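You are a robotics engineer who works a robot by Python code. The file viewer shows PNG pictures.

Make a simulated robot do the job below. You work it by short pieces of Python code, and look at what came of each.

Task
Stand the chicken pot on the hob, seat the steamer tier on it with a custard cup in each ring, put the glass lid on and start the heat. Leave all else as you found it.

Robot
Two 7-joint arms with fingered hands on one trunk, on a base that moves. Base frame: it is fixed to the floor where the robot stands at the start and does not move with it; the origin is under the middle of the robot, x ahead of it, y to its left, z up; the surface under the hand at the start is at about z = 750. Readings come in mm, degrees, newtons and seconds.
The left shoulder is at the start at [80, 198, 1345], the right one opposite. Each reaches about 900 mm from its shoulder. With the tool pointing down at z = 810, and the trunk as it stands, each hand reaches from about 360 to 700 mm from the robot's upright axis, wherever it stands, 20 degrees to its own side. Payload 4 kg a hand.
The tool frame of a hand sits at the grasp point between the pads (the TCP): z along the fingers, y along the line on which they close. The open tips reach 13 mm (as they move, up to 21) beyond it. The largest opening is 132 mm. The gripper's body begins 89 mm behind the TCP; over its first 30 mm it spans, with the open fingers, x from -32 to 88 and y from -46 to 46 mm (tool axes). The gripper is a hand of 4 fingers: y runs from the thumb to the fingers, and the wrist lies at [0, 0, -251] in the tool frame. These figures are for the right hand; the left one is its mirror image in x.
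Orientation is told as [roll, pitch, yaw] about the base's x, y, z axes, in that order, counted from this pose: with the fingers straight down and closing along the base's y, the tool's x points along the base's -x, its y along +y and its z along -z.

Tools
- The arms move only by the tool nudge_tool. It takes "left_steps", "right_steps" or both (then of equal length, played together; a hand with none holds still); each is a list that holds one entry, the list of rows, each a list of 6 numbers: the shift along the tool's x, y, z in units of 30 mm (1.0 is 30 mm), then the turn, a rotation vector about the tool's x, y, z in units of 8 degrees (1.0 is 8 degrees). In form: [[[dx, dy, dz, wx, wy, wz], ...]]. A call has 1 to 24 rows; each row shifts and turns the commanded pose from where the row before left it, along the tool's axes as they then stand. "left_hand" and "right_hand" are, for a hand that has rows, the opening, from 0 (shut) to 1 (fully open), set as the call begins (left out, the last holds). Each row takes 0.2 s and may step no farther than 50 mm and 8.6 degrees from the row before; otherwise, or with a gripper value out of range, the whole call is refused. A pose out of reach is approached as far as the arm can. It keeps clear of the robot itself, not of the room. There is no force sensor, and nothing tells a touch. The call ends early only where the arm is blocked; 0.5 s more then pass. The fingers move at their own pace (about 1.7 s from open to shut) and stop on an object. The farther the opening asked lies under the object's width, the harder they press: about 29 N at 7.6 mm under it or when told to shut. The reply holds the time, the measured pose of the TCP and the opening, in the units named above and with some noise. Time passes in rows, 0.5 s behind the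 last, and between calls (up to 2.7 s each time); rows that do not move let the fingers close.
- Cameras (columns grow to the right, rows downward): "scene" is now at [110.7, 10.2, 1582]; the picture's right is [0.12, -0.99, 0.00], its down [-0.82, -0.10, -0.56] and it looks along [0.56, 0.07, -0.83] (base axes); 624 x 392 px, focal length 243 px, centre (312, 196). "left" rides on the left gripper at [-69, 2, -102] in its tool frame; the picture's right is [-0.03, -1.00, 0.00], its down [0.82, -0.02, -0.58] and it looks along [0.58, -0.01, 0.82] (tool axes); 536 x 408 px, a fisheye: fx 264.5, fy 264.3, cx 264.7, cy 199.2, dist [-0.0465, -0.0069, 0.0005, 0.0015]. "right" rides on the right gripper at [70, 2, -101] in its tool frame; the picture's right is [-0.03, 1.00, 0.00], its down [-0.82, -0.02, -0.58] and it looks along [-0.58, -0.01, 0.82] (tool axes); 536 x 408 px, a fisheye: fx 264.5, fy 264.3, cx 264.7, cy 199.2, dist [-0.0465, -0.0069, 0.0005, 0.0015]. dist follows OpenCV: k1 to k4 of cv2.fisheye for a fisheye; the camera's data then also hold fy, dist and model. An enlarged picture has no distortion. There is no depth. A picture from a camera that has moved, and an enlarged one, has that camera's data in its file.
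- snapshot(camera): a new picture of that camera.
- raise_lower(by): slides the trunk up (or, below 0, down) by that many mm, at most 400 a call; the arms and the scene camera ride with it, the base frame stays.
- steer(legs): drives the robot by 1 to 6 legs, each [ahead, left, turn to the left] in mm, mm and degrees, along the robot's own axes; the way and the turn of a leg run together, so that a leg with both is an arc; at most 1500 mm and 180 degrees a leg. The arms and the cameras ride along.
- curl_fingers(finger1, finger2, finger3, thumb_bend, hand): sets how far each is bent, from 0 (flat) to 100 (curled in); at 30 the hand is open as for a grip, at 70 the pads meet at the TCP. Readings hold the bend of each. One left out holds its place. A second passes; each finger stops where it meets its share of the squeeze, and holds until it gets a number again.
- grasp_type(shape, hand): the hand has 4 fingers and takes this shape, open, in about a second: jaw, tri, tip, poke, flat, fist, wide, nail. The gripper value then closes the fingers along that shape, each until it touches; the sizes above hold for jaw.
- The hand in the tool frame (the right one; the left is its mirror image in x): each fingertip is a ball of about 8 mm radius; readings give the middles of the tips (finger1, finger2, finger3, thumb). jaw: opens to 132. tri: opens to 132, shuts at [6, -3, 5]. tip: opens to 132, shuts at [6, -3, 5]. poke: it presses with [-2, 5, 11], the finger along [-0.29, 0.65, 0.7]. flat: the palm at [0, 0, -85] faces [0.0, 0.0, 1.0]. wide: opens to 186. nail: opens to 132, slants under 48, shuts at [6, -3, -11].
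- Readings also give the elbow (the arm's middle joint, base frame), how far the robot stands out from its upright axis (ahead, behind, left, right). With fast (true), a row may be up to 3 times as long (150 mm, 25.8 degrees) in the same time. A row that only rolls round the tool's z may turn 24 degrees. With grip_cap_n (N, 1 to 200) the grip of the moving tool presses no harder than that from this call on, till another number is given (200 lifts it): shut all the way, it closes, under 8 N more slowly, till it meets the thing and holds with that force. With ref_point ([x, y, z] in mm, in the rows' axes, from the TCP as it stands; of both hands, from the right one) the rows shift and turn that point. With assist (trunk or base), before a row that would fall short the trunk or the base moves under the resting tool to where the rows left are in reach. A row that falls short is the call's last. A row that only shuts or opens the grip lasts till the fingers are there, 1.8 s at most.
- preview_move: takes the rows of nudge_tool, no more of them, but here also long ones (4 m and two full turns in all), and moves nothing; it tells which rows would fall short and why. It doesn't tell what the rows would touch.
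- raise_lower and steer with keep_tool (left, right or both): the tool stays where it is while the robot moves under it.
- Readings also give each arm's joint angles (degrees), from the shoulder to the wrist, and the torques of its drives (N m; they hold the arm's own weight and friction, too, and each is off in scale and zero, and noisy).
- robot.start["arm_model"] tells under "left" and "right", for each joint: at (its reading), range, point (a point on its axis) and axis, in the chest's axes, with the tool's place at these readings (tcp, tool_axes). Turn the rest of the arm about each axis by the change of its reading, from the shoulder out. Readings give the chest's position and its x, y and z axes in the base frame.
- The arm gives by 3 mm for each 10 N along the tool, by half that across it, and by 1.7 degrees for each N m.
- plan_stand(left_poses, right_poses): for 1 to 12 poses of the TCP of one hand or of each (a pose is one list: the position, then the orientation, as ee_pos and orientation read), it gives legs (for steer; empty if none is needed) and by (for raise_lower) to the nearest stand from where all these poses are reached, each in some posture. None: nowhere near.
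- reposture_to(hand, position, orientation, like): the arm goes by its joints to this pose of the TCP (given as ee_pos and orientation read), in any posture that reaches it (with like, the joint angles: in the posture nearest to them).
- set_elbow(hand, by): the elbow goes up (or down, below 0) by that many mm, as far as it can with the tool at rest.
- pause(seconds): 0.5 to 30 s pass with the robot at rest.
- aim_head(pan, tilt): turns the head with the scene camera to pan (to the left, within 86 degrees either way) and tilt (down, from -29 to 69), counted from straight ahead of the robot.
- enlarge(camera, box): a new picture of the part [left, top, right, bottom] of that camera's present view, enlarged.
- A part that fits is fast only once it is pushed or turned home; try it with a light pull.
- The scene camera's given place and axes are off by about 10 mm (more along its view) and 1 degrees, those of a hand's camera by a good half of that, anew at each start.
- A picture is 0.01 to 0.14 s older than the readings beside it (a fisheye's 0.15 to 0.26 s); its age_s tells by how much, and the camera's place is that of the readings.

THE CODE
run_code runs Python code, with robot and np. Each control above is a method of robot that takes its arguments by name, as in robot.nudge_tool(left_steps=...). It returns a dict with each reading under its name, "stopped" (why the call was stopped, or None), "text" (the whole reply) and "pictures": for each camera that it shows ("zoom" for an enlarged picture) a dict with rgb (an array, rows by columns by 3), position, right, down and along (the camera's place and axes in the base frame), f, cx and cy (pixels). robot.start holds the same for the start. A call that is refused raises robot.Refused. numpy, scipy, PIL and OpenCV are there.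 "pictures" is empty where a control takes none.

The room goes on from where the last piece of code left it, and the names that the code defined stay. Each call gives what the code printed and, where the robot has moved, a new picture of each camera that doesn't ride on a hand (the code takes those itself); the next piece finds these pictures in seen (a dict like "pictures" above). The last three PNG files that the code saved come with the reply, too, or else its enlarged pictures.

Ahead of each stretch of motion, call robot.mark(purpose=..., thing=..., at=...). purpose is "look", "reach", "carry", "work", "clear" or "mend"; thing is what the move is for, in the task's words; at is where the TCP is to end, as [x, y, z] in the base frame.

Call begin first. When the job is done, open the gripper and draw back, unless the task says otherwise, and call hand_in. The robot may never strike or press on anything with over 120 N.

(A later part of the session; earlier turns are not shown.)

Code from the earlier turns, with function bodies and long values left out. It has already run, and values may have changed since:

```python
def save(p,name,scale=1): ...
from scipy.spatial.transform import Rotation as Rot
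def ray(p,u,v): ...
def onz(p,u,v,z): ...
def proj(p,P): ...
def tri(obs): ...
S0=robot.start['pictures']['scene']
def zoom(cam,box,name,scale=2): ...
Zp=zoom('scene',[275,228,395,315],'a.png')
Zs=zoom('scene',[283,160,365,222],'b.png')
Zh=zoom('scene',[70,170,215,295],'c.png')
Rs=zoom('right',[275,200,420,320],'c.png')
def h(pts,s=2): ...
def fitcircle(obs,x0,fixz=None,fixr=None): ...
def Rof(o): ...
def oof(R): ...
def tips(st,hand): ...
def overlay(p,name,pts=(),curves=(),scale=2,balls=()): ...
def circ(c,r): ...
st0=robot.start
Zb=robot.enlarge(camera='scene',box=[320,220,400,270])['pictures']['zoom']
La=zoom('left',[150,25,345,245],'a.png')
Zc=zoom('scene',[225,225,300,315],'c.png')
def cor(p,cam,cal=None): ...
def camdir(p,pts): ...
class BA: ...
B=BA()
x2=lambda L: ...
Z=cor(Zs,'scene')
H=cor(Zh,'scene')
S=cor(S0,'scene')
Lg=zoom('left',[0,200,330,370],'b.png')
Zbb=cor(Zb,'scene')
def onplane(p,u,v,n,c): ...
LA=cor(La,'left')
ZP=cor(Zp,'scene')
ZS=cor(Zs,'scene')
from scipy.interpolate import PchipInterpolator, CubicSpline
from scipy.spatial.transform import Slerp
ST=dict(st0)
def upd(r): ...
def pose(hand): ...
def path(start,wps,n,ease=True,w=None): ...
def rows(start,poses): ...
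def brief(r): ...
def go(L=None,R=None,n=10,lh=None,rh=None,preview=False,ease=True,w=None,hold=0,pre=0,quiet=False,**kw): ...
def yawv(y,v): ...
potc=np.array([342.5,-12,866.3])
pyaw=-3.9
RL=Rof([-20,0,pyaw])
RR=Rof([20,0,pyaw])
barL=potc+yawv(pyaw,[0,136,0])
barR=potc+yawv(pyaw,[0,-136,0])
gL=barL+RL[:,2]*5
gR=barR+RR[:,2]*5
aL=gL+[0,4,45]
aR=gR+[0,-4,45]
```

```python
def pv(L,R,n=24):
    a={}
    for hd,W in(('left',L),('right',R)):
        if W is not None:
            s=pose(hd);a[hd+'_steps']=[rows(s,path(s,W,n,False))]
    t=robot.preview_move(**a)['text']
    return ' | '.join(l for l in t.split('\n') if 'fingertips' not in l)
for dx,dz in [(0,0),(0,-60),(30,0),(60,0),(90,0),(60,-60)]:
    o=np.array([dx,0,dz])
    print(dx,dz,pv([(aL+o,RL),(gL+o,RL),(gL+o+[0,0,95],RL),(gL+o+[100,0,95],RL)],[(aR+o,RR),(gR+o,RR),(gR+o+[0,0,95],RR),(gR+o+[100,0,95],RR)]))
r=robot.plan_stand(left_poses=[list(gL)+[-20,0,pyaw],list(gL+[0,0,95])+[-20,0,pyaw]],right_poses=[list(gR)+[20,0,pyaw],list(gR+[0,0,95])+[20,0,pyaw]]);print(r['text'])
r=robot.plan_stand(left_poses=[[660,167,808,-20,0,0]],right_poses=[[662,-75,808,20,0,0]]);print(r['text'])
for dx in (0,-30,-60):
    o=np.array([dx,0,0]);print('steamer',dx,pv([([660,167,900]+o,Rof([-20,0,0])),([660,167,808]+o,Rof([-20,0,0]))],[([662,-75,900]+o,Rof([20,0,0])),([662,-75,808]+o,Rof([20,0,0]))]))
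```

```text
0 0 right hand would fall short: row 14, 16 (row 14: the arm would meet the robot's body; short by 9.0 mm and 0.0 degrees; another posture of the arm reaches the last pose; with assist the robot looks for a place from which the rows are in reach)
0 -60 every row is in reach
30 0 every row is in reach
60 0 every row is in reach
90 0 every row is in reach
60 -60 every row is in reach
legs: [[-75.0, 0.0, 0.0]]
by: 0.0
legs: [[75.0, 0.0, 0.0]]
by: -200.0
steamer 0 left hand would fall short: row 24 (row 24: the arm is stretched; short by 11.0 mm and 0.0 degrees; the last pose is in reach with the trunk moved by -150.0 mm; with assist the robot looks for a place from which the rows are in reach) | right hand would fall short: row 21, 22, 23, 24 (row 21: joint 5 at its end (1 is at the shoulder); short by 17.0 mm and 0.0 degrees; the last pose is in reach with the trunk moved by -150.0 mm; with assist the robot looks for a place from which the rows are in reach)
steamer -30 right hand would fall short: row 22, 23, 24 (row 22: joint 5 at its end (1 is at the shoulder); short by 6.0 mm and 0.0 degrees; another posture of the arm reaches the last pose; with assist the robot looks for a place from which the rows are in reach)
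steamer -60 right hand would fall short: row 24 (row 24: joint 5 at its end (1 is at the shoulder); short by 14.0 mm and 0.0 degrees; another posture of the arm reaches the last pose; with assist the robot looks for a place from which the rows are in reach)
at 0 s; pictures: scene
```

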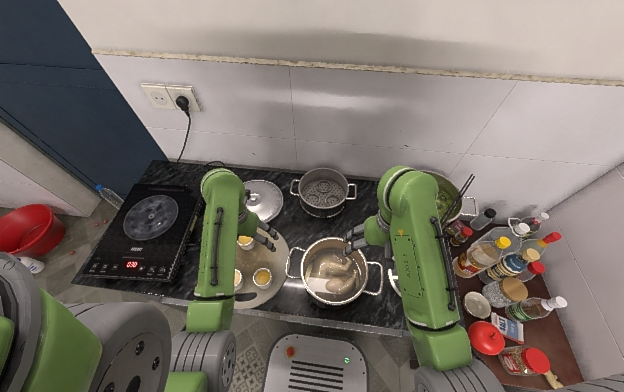

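```python
robot.mark(purpose='reach',thing='chicken pot',at=gL.tolist())
r=upd(robot.steer(legs=[[-50,0,0]]));brief(r)
WL=[(np.array([348,175,918.]),Rof([-12,0,-2.5])),(aL,RL)]
WR=[(np.array([330,-140,950.]),Rof([12,0,-2.5])),(aR,RR)]
t=pv(WL+[(gL,RL)],WR+[(gR,RR)]);print(t)
if 'every row' in t:
    go(L=WL,R=WR,n=9,lh=0.22,rh=0.22)
    L1=robot.snapshot(camera='left')['pictures']['left'];R1=robot.snapshot(camera='right')['pictures']['right']
    Z=robot.enlarge(camera='scene',box=[250,215,420,320])['pictures']['zoom']
    print(ST['left_fingertips'],ST['right_fingertips'])
    hb=lambda s:np.array([potc+yawv(pyaw,[x,s*y,0]) for x,y in [(-42,88),(-43,118),(-38,130),(-27,135),(0,138),(27,135),(38,130),(43,118),(42,88)]])
    cv=[circ([342.8,-12.1,878.1],95.6),hb(1),hb(-1)]
    overlay(cor(L1,'left'),'a.png',curves=cv,balls=[(t,8) for t in tips(ST,'left')])
    overlay(cor(R1,'right'),'b.png',curves=cv,balls=[(t,8) for t in tips(ST,'right')])
    overlay(cor(Z,'scene'),'c.png',curves=cv,balls=[(t,8) for t in np.r_[tips(ST,'left'),tips(ST,'right')]])
```

```text
t 1.6 stopped None
left [335.9, 243.0, 901.9] [0.0, 0.0, 0.2] gap 131.9 q [8.2, -37.3, 67.0, 80.1, 55.3, -141.8, 137.1] tq [-0.45, 6.05, 10.53, 6.15, -0.01, 0.16, -0.04]
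right [319.7, -108.0, 977.7] [0.0, -0.1, 0.1] gap 131.8 q [-17.1, -43.1, 82.6, 78.6, 105.7, 164.0, 32.8] tq [0.69, 6.08, 11.72, 5.34, 0.05, -0.08, -0.09]
base [-47.6, -0.5, 0.2] chest [-53.7, 0.3, 1345.4]
every row is in reach
t 4.5 stopped None
left [354.9, 124.6, 905.3] [-20.1, 0.1, -4.0] gap 27.7 q [2.2, -36.3, 71.7, 70.6, 72.2, -136.4, 141.0] tq [-0.09, 6.11, 10.92, 6.0, 0.39, 0.32, -0.09]
right [334.5, -149.6, 904.1] [20.1, 0.2, -4.1] gap 28.7 q [7.5, -35.0, 58.1, 87.7, 145.0, 143.4, 37.8] tq [0.45, 5.21, 10.77, 5.86, 0.33, 0.29, -0.05]
base [-47.1, -0.5, 0.2] chest [-49.8, -0.3, 1344.8]
["left joints allow a turn about the tool's z of: [340.0, -40.0]", "right joints allow a turn about the tool's z of: [140.0, -50.0]"]
[[-18.2, 21.8, 4.4], [17.9, 21.9, 4.8], [17.7, -22.0, 4.9], [-18.1, -22.4, 4.6]] [[18.4, 22.3, 4.8], [-18.6, 22.8, 5.0], [-18.0, -22.3, 5.0], [17.7, -21.7, 4.5]]
at 5 s; pictures: scene, a.png, b.png, c.png
```

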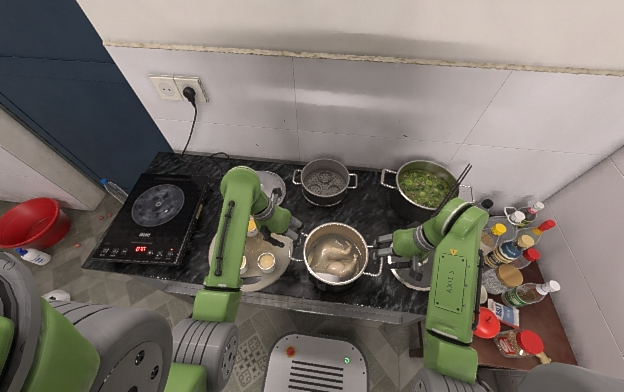

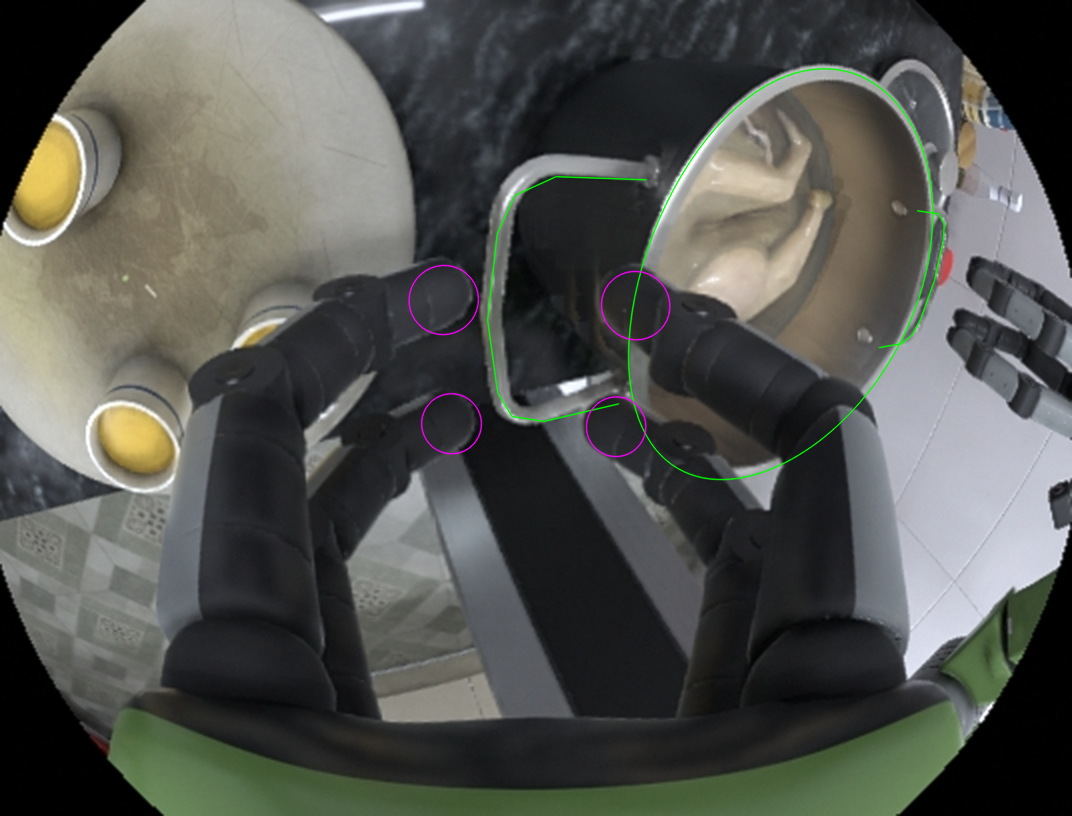

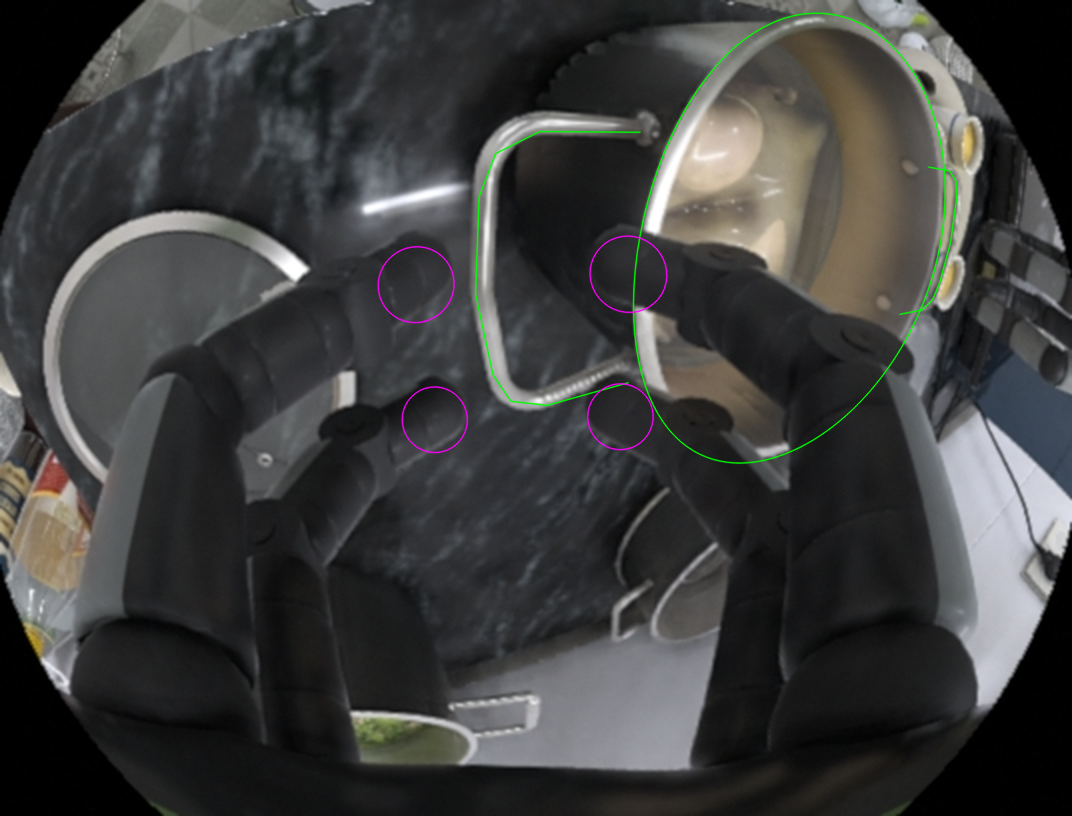

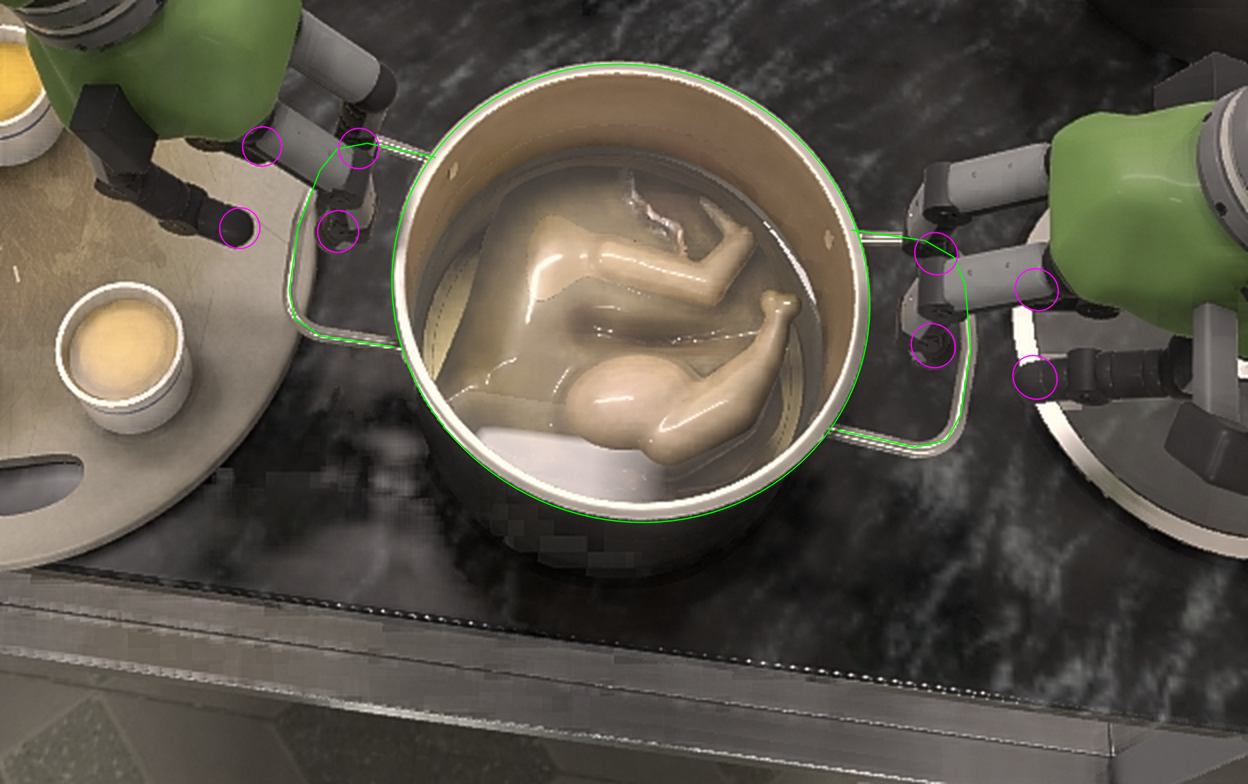

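```python
Rc=cor(R1,'right');p,R=pose('right')
for n,uv in dict(dip=(727,260),pip=(858,342),pip2=(190,360),dip2=(330,272)).items():
    P=onplane(Rc,uv[0]/2,uv[1]/2,R[:,0],R[:,0]@p+28);print(n,(P-p)@R)
Lc=cor(L1,'left')
print(fitcircle([(Rc,[(u/2,v/2) for u,v in [(646,215),(672,130),(730,55),(815,15),(890,45),(940,170),(638,330),(648,385)]]),(Lc,[(u/2,v/2) for u,v in [(650,240),(700,140),(760,85),(825,66),(900,105),(935,200),(915,325),(760,473)]]),(cor(Z,'scene'),[(u/2,v/2) for u,v in [(620,62),(392,280),(640,520),(869,300),(450,132),(800,130),(460,445),(800,462)]])],[343,-12,878,95]))
print('R corner near',tri([(Rc,512/2,133/2),(cor(Z,'scene'),945/2,445/2)]))
print('L corner near',tri([(Lc,510/2,410/2),(cor(Z,'scene'),302/2,327/2)]))
Zs1=zoom('scene',[285,150,365,212],'a.png')
Zh1=zoom('scene',[80,160,215,275],'b.png')
Zl1=zoom('scene',[375,230,475,310],'c.png')
```

```text
dip [ 28.   37.2 -11.7]
pip [ 28.   48.  -40.9]
pip2 [ 28.  -46.9 -40.4]
dip2 [ 28.  -33.2 -11.8]
(array([343.6, -12.4, 879.2,  95.8]), 1.1458049788881586)
R corner near (array([ 290.4, -136.8,  875.3]), [0.340715085767674, 0.3407150857675933])
L corner near (array([311.7, 118. , 860.7]), [0.9167800921590079, 0.9167800921590006])
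at 5 s; pictures: a.png, b.png, c.png
```

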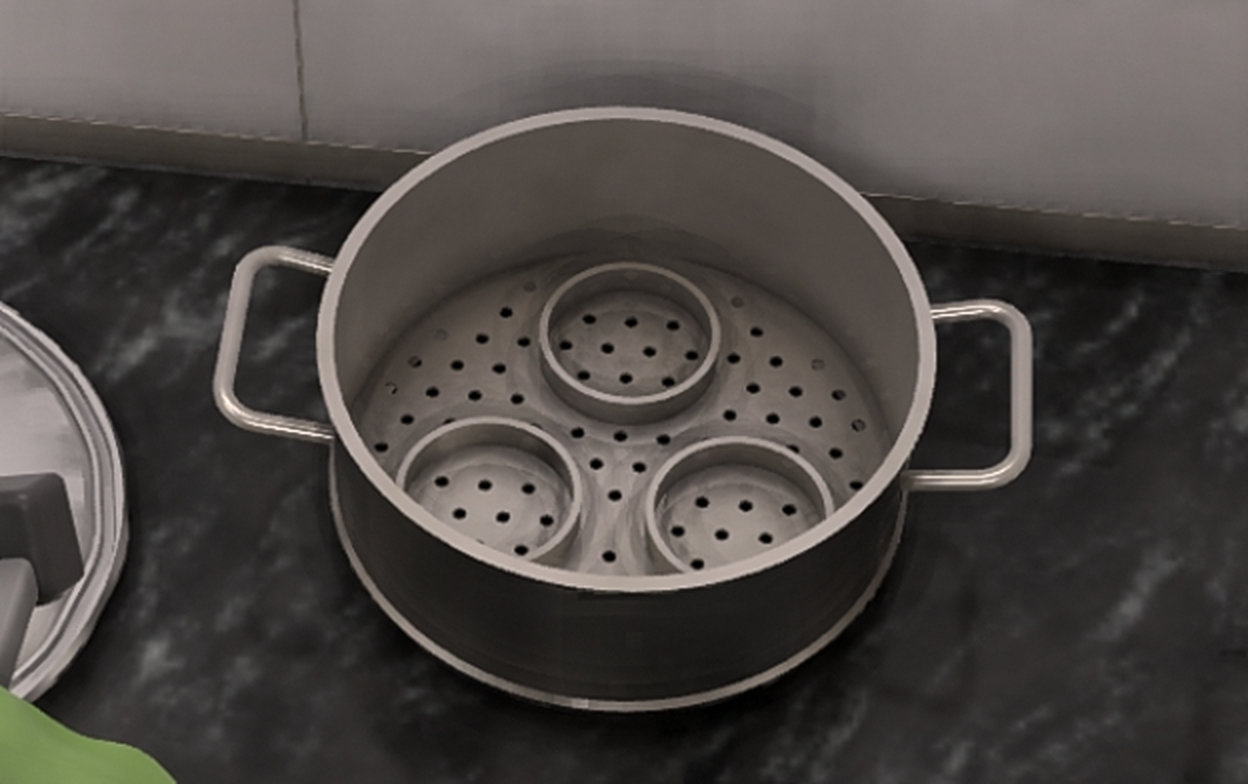

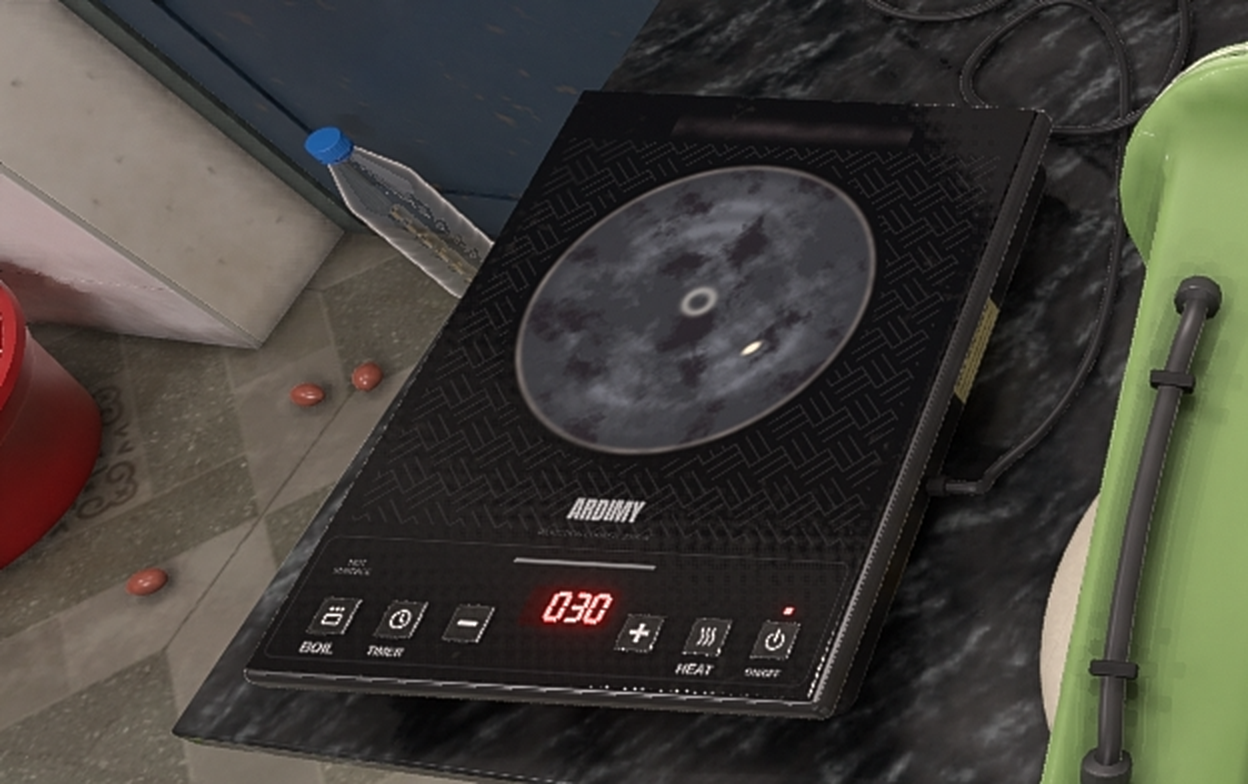

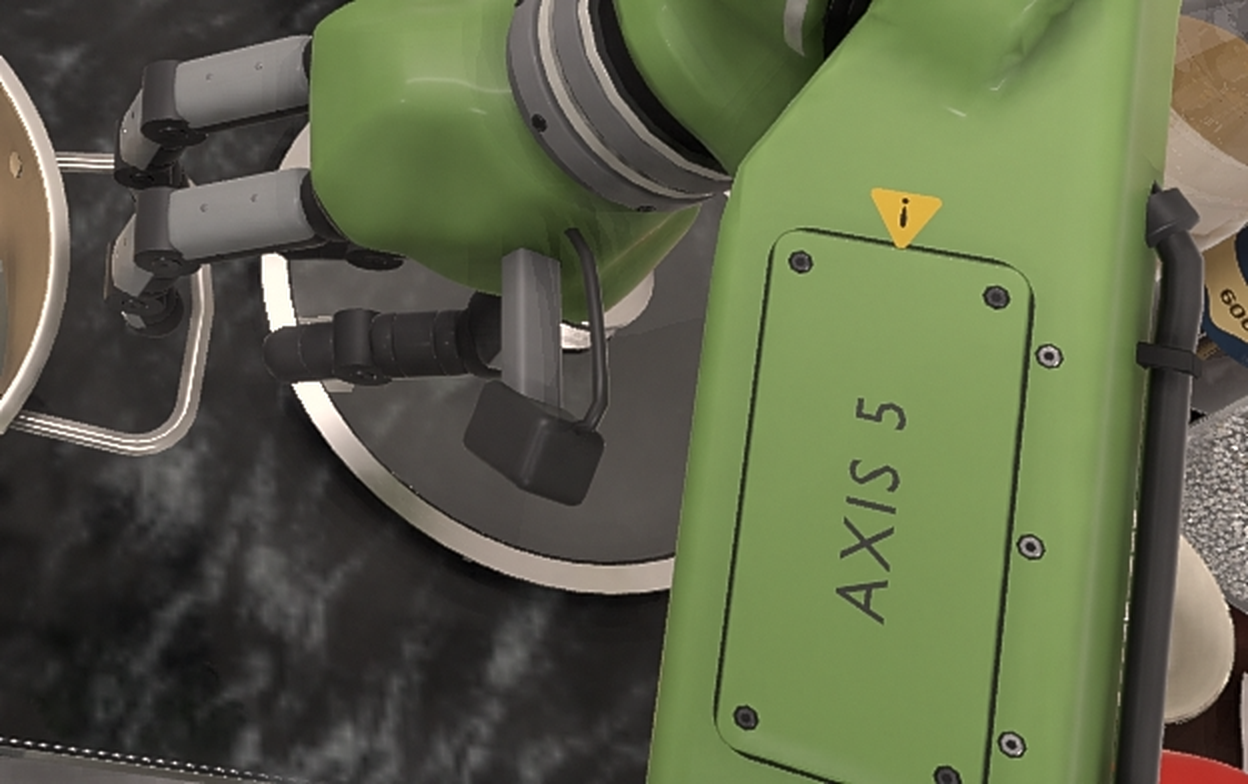

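```python
gL=gL+[0.5,0,0.5];gR=gR+[0,0,0.5]
robot.mark(purpose='reach',thing='chicken pot',at=gL.tolist())
go(L=[(gL+[0,2.5,0],RL)],R=[(gR+[0,-2.5,0],RR)],n=4,lh=0.17,rh=0.17)
L2=robot.snapshot(camera='left')['pictures']['left'];R2=robot.snapshot(camera='right')['pictures']['right']
overlay(cor(L2,'left'),'a.png',curves=cv);overlay(cor(R2,'right'),'b.png',curves=cv)
```

```text
t 6.3 stopped None
left [351.6, 125.7, 863.0] [-20.1, 0.0, -3.9] gap 22.1 q [2.3, -34.1, 63.8, 71.1, 66.0, -127.9, 133.4] tq [-0.33, 5.93, 10.79, 6.11, 0.41, 0.36, -0.07]
right [335.6, -149.0, 863.3] [20.1, 0.3, -3.6] gap 22.0 q [7.2, -31.8, 49.8, 87.3, 151.2, 134.0, 42.4] tq [0.11, 5.66, 10.39, 5.74, 0.36, 0.28, 0.01]
base [-47.1, -0.5, 0.2] chest [-49.7, -0.4, 1344.8]
["left joints allow a turn about the tool's z of: [330.0, -50.0]", "right joints allow a turn about the tool's z of: [130.0, -200.0]"]
at 6 s; pictures: scene, a.png, b.png
```

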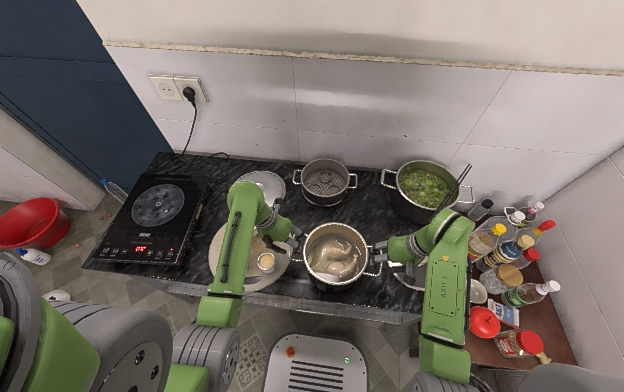

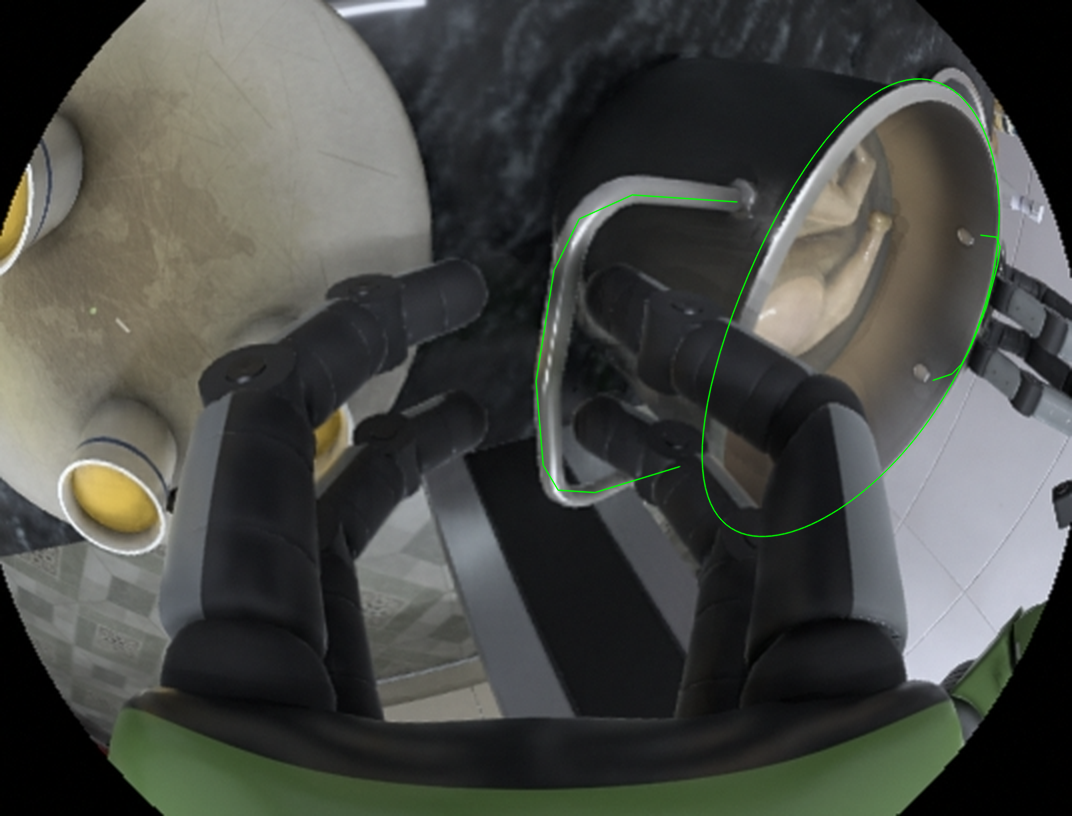

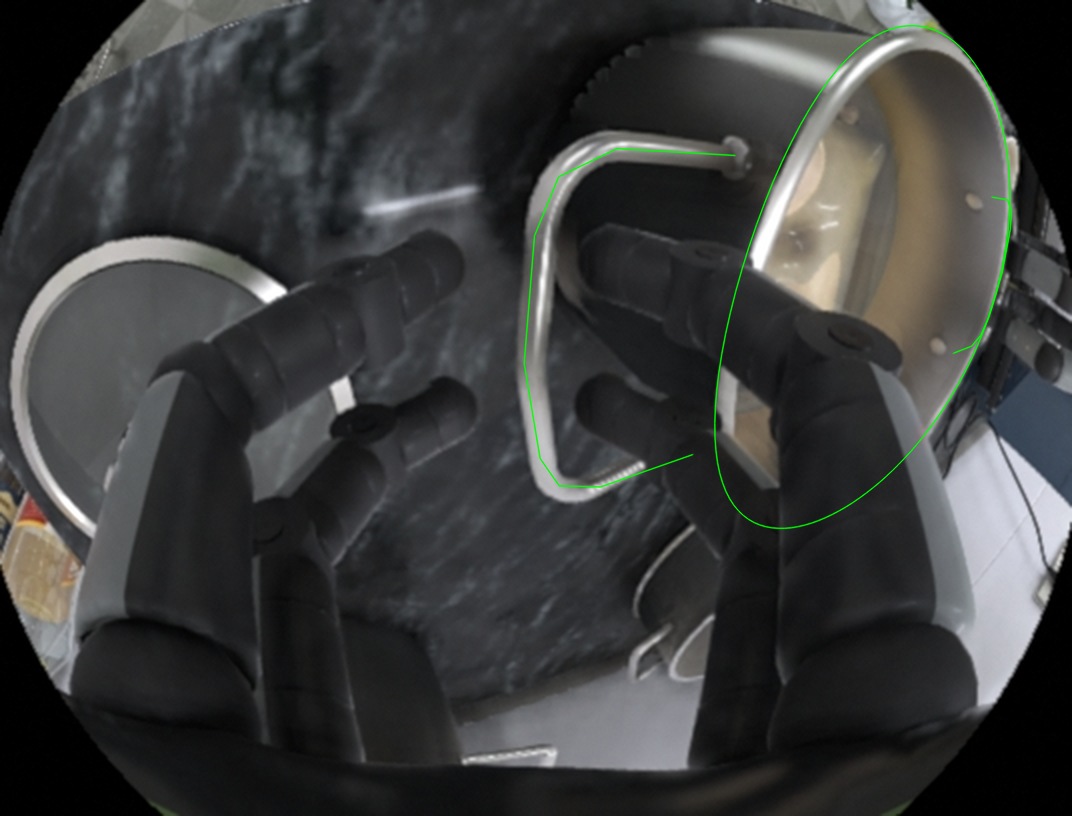

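```python
pl,_=pose('left');pr,_=pose('right')
go(L=[(pl+[0,-4.0,-0.5],RL)],R=[(pr+[-1,2.5,-1],RR)],n=2,hold=2,lh=0,rh=0)
print(ST['left_fingertips'],ST['right_fingertips'])
L3=robot.snapshot(camera='left')['pictures']['left'];R3=robot.snapshot(camera='right')['pictures']['right']
save(L3,'a.png',2);save(R3,'b.png',2)
```

```text
t 7.6 stopped None
left [350.5, 123.4, 863.4] [-20.1, 0.0, -4.0] gap 0.0 q [1.7, -34.3, 63.9, 71.2, 65.9, -127.7, 133.8] tq [0.28, 6.06, 10.6, 6.09, 0.22, 0.2, -0.08]
right [334.0, -146.5, 860.7] [19.7, -0.2, -4.1] gap 0.0 q [6.4, -32.3, 49.2, 88.5, 151.6, 132.6, 44.3] tq [0.03, 5.16, 10.32, 5.64, 0.37, 0.3, -0.03]
base [-47.1, -0.5, 0.2] chest [-49.9, -0.5, 1344.8]
["left joints allow a turn about the tool's z of: [330.0, -50.0]", "right joints allow a turn about the tool's z of: [130.0, -220.0]"]
[[-17.9, 6.5, 5.5], [17.5, 6.3, 5.1], [17.4, -6.2, 4.6], [-17.2, -5.9, 5.6]] [[18.3, 7.0, 6.1], [-17.6, 5.3, 6.3], [-18.5, -8.3, 6.2], [17.8, -6.8, 5.9]]
at 8 s; pictures: scene, a.png, b.png
```

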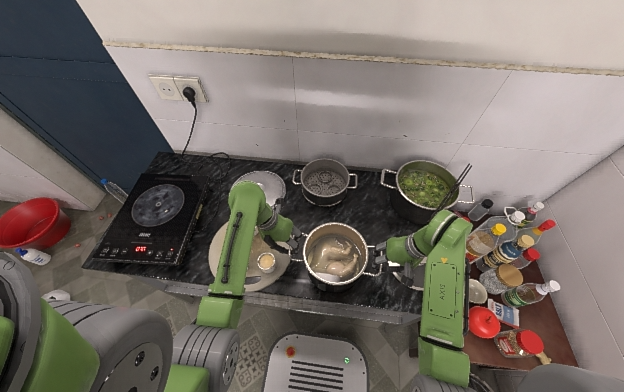

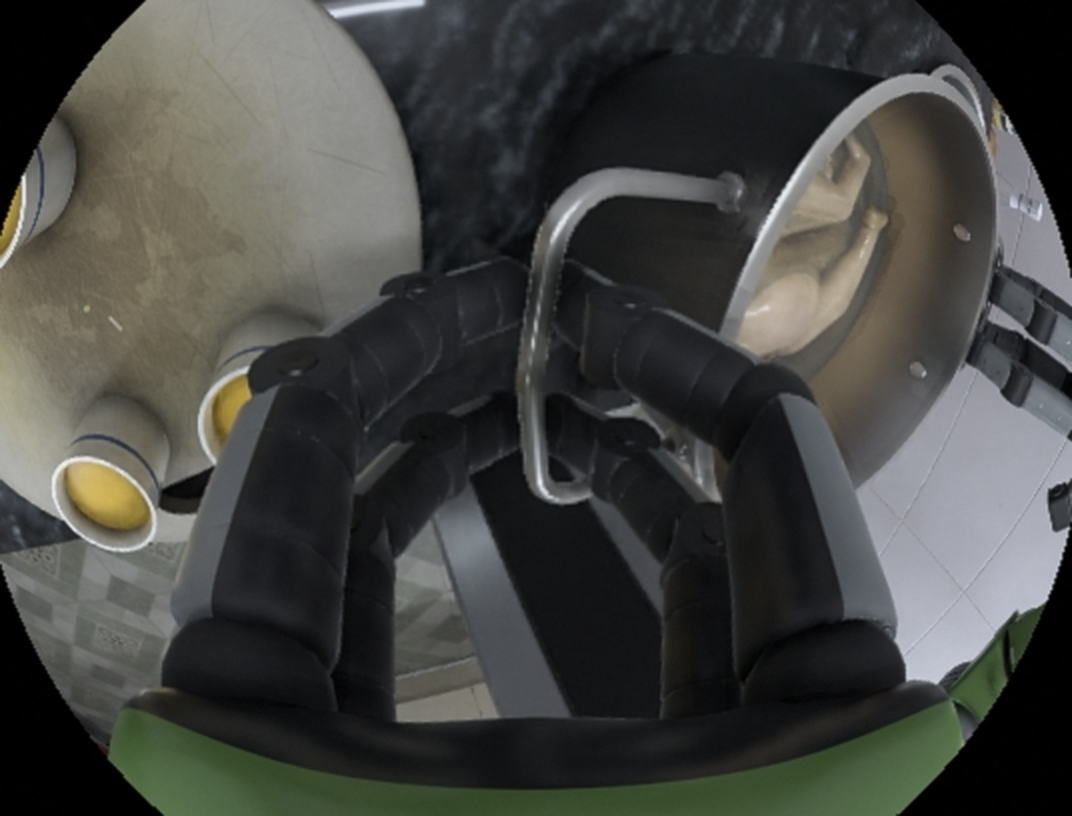

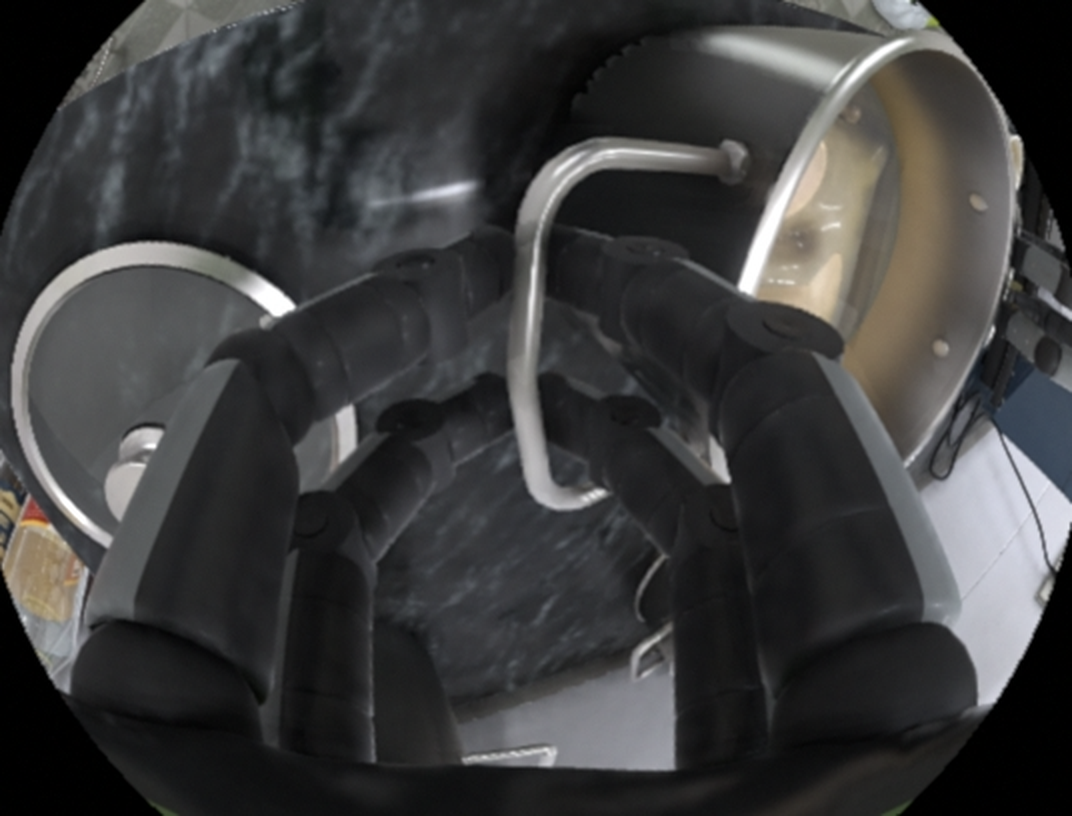

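```python
pl,_=pose('left');pr,_=pose('right')
L_=np.array([pl[0],pl[1],862.5]);R_=np.array([pr[0],pr[1],862.5])
WL=[(L_+[0,0,35],RL),(L_+[45,0,112],RL)];WR=[(R_+[0,0,35],RR),(R_+[45,0,112],RR)]
t=pv(WL,WR);print(t)
robot.mark(purpose='carry',thing='chicken pot',at=[481,777,930])
if 'every row' in t:
    go(L=WL,R=WR,n=10,w=[35,89])
    print(ST['left_fingertips'],ST['right_fingertips'])
    L4=robot.snapshot(camera='left')['pictures']['left'];R4=robot.snapshot(camera='right')['pictures']['right']
    save(L4,'a.png',2);save(R4,'b.png',2)
    Z=zoom('scene',[250,190,420,310],'c.png')
```

```text
every row is in reach
t 10.4 stopped None
left [396.7, 121.7, 975.4] [-20.1, 0.0, -4.0] gap 0.0 q [1.4, -30.1, 84.2, 57.2, 80.0, -145.9, 151.0] tq [-0.05, 9.9, 13.87, 7.2, 1.07, 0.8, -0.06]
right [378.5, -147.1, 975.0] [20.1, -0.2, -3.9] gap 0.0 q [6.0, -30.4, 72.4, 75.5, 134.8, 156.8, 30.5] tq [0.04, 8.77, 14.21, 6.59, 1.2, 1.28, 0.02]
base [-47.1, -0.5, 0.2] chest [-46.6, -1.1, 1350.9]
["left joints allow a turn about the tool's z of: [340.0, -20.0]", "right joints allow a turn about the tool's z of: [140.0, -210.0]"]
[[-17.5, 2.2, 3.4], [18.5, 4.2, 2.8], [17.9, -5.4, 4.2], [-17.9, -3.0, 4.1]] [[18.5, 7.4, 8.2], [-18.5, 3.8, 5.5], [-17.7, -1.9, 3.2], [17.9, 1.5, 1.5]]
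at 12 s; pictures: scene, a.png, b.png, c.png
```

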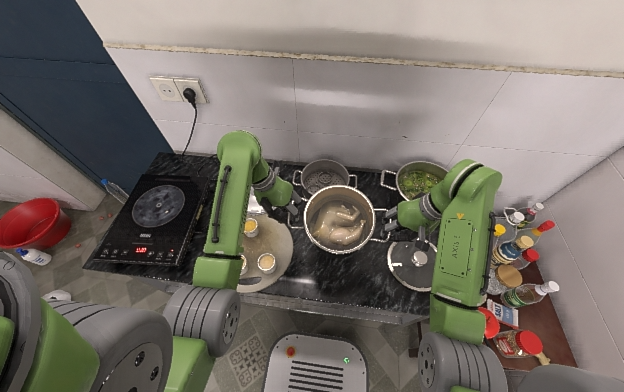

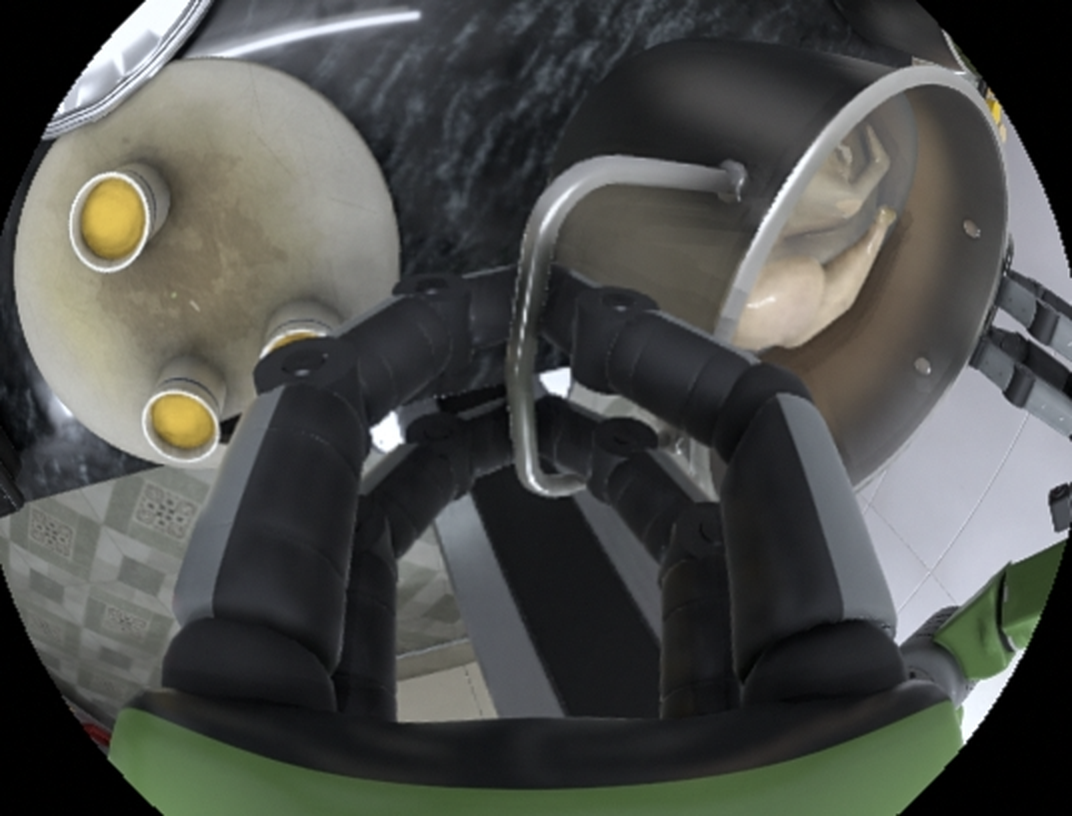

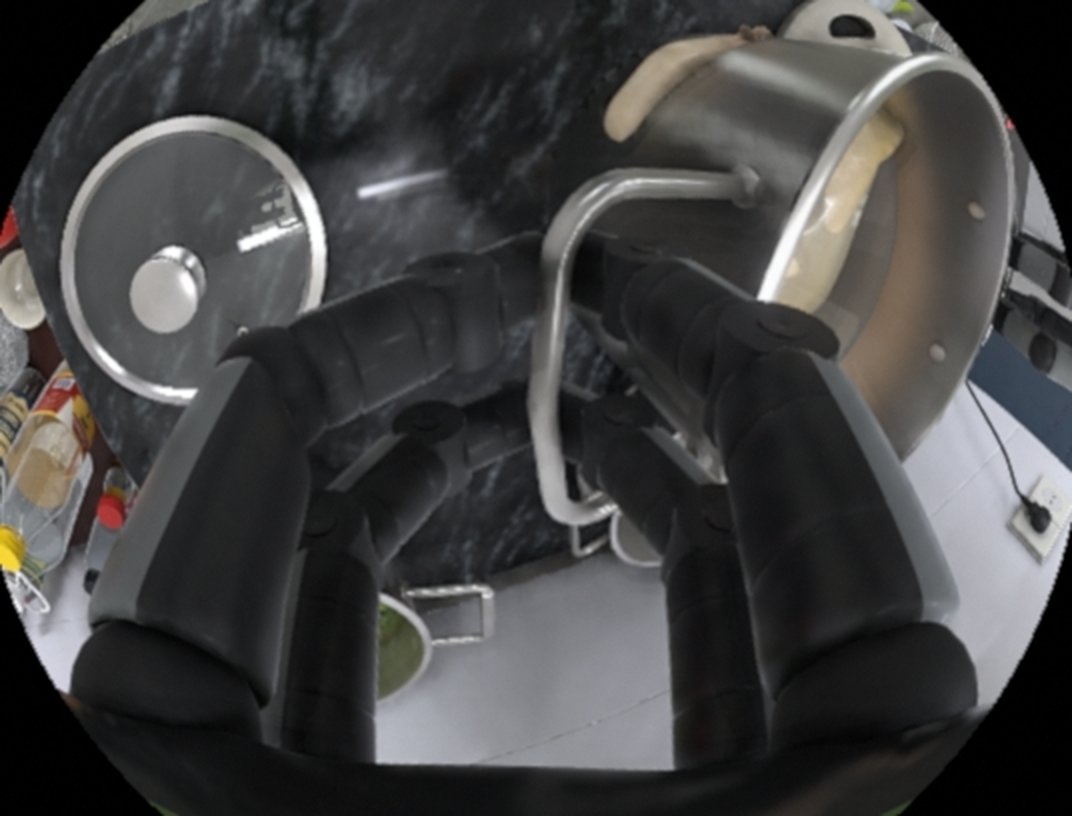

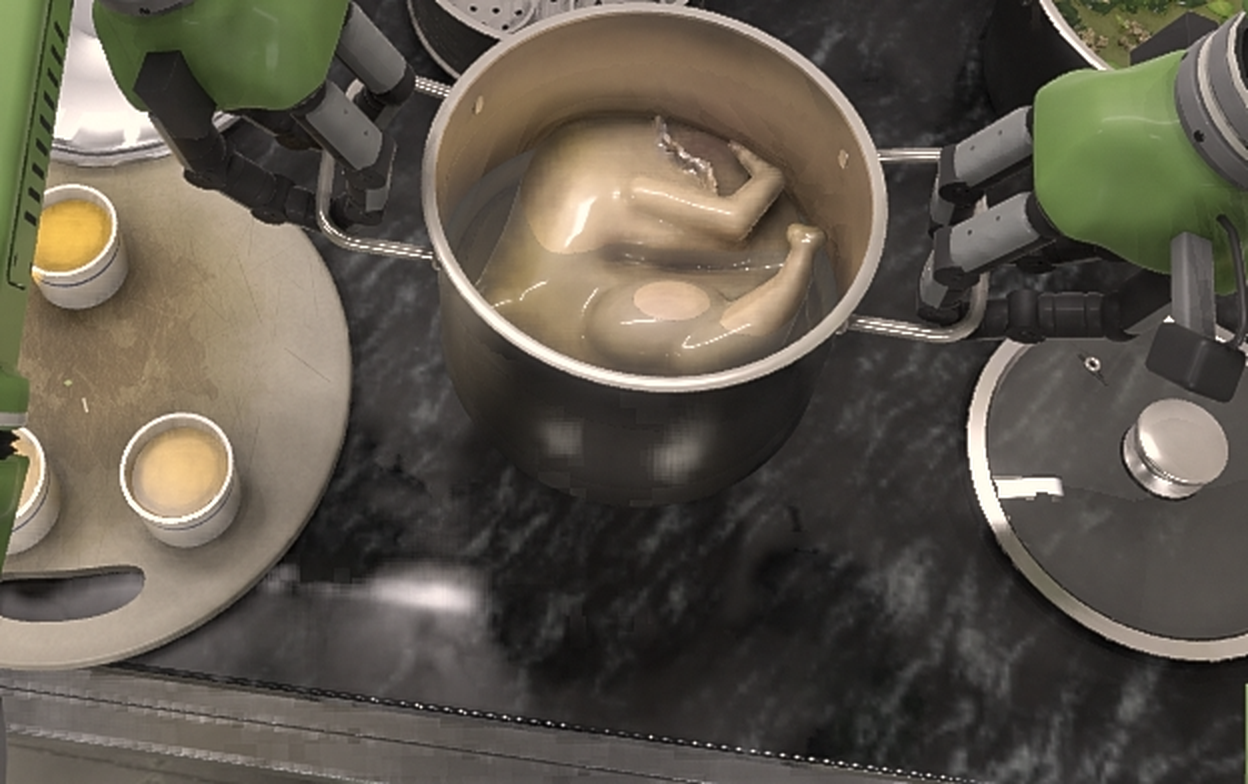

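```python
r=upd(robot.snapshot(camera='right'));R5=r['pictures']['right'];save(R5,'a.png',2);print(r['text'])
Zl2=zoom('scene',[375,230,455,300],'b.png')
Zp2=zoom('scene',[280,175,400,275],'c.png')
Rl2=robot.enlarge(camera='right',box=[25,50,170,205])['pictures']['zoom']
```

```text
taken
at 17 s; pictures: a.png, b.png, c.png
```

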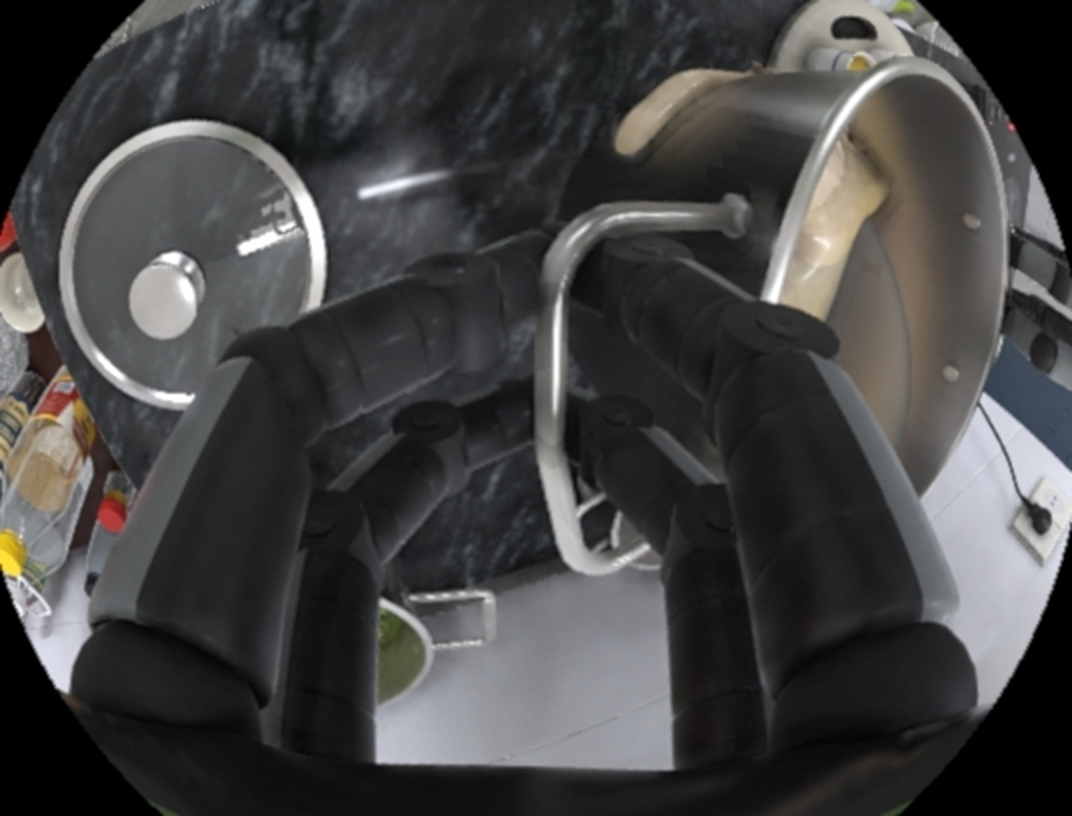

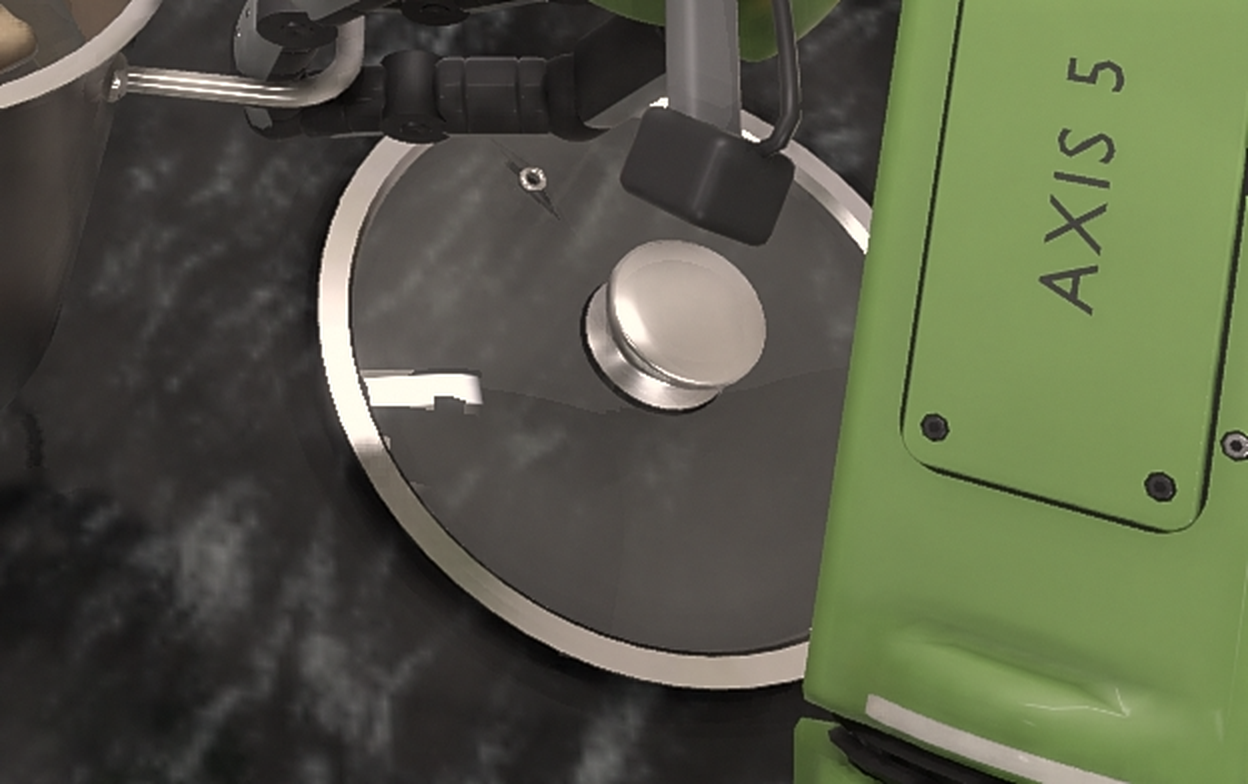

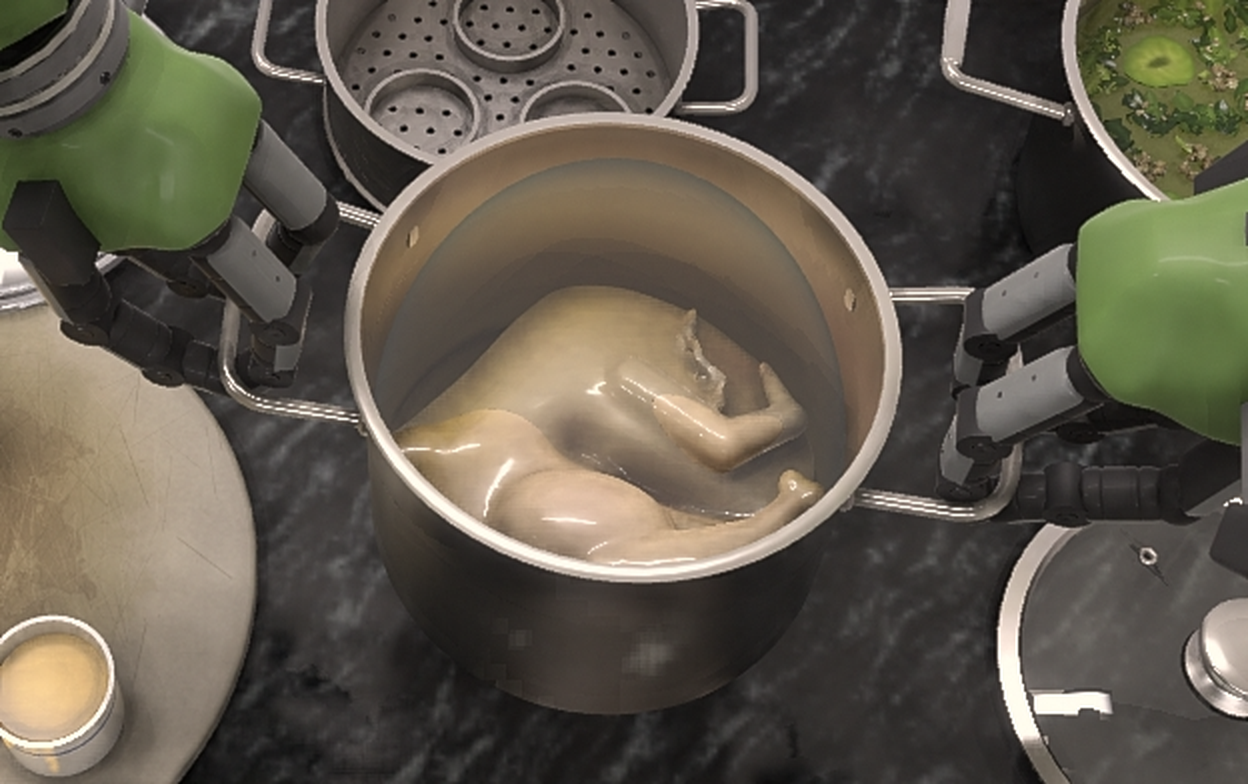

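```python
r=robot.snapshot(camera='right');R6=r['pictures']['right'];save(R6,'a.png',2);print(r.keys())
r=robot.snapshot(camera='left');L6=r['pictures']['left'];save(L6,'b.png',2)
Zp3=zoom('scene',[280,175,400,275],'c.png')
```

```text
dict_keys(['stopped', 'text', 'taken', 'pictures'])
at 22 s; pictures: a.png, b.png, c.png
```

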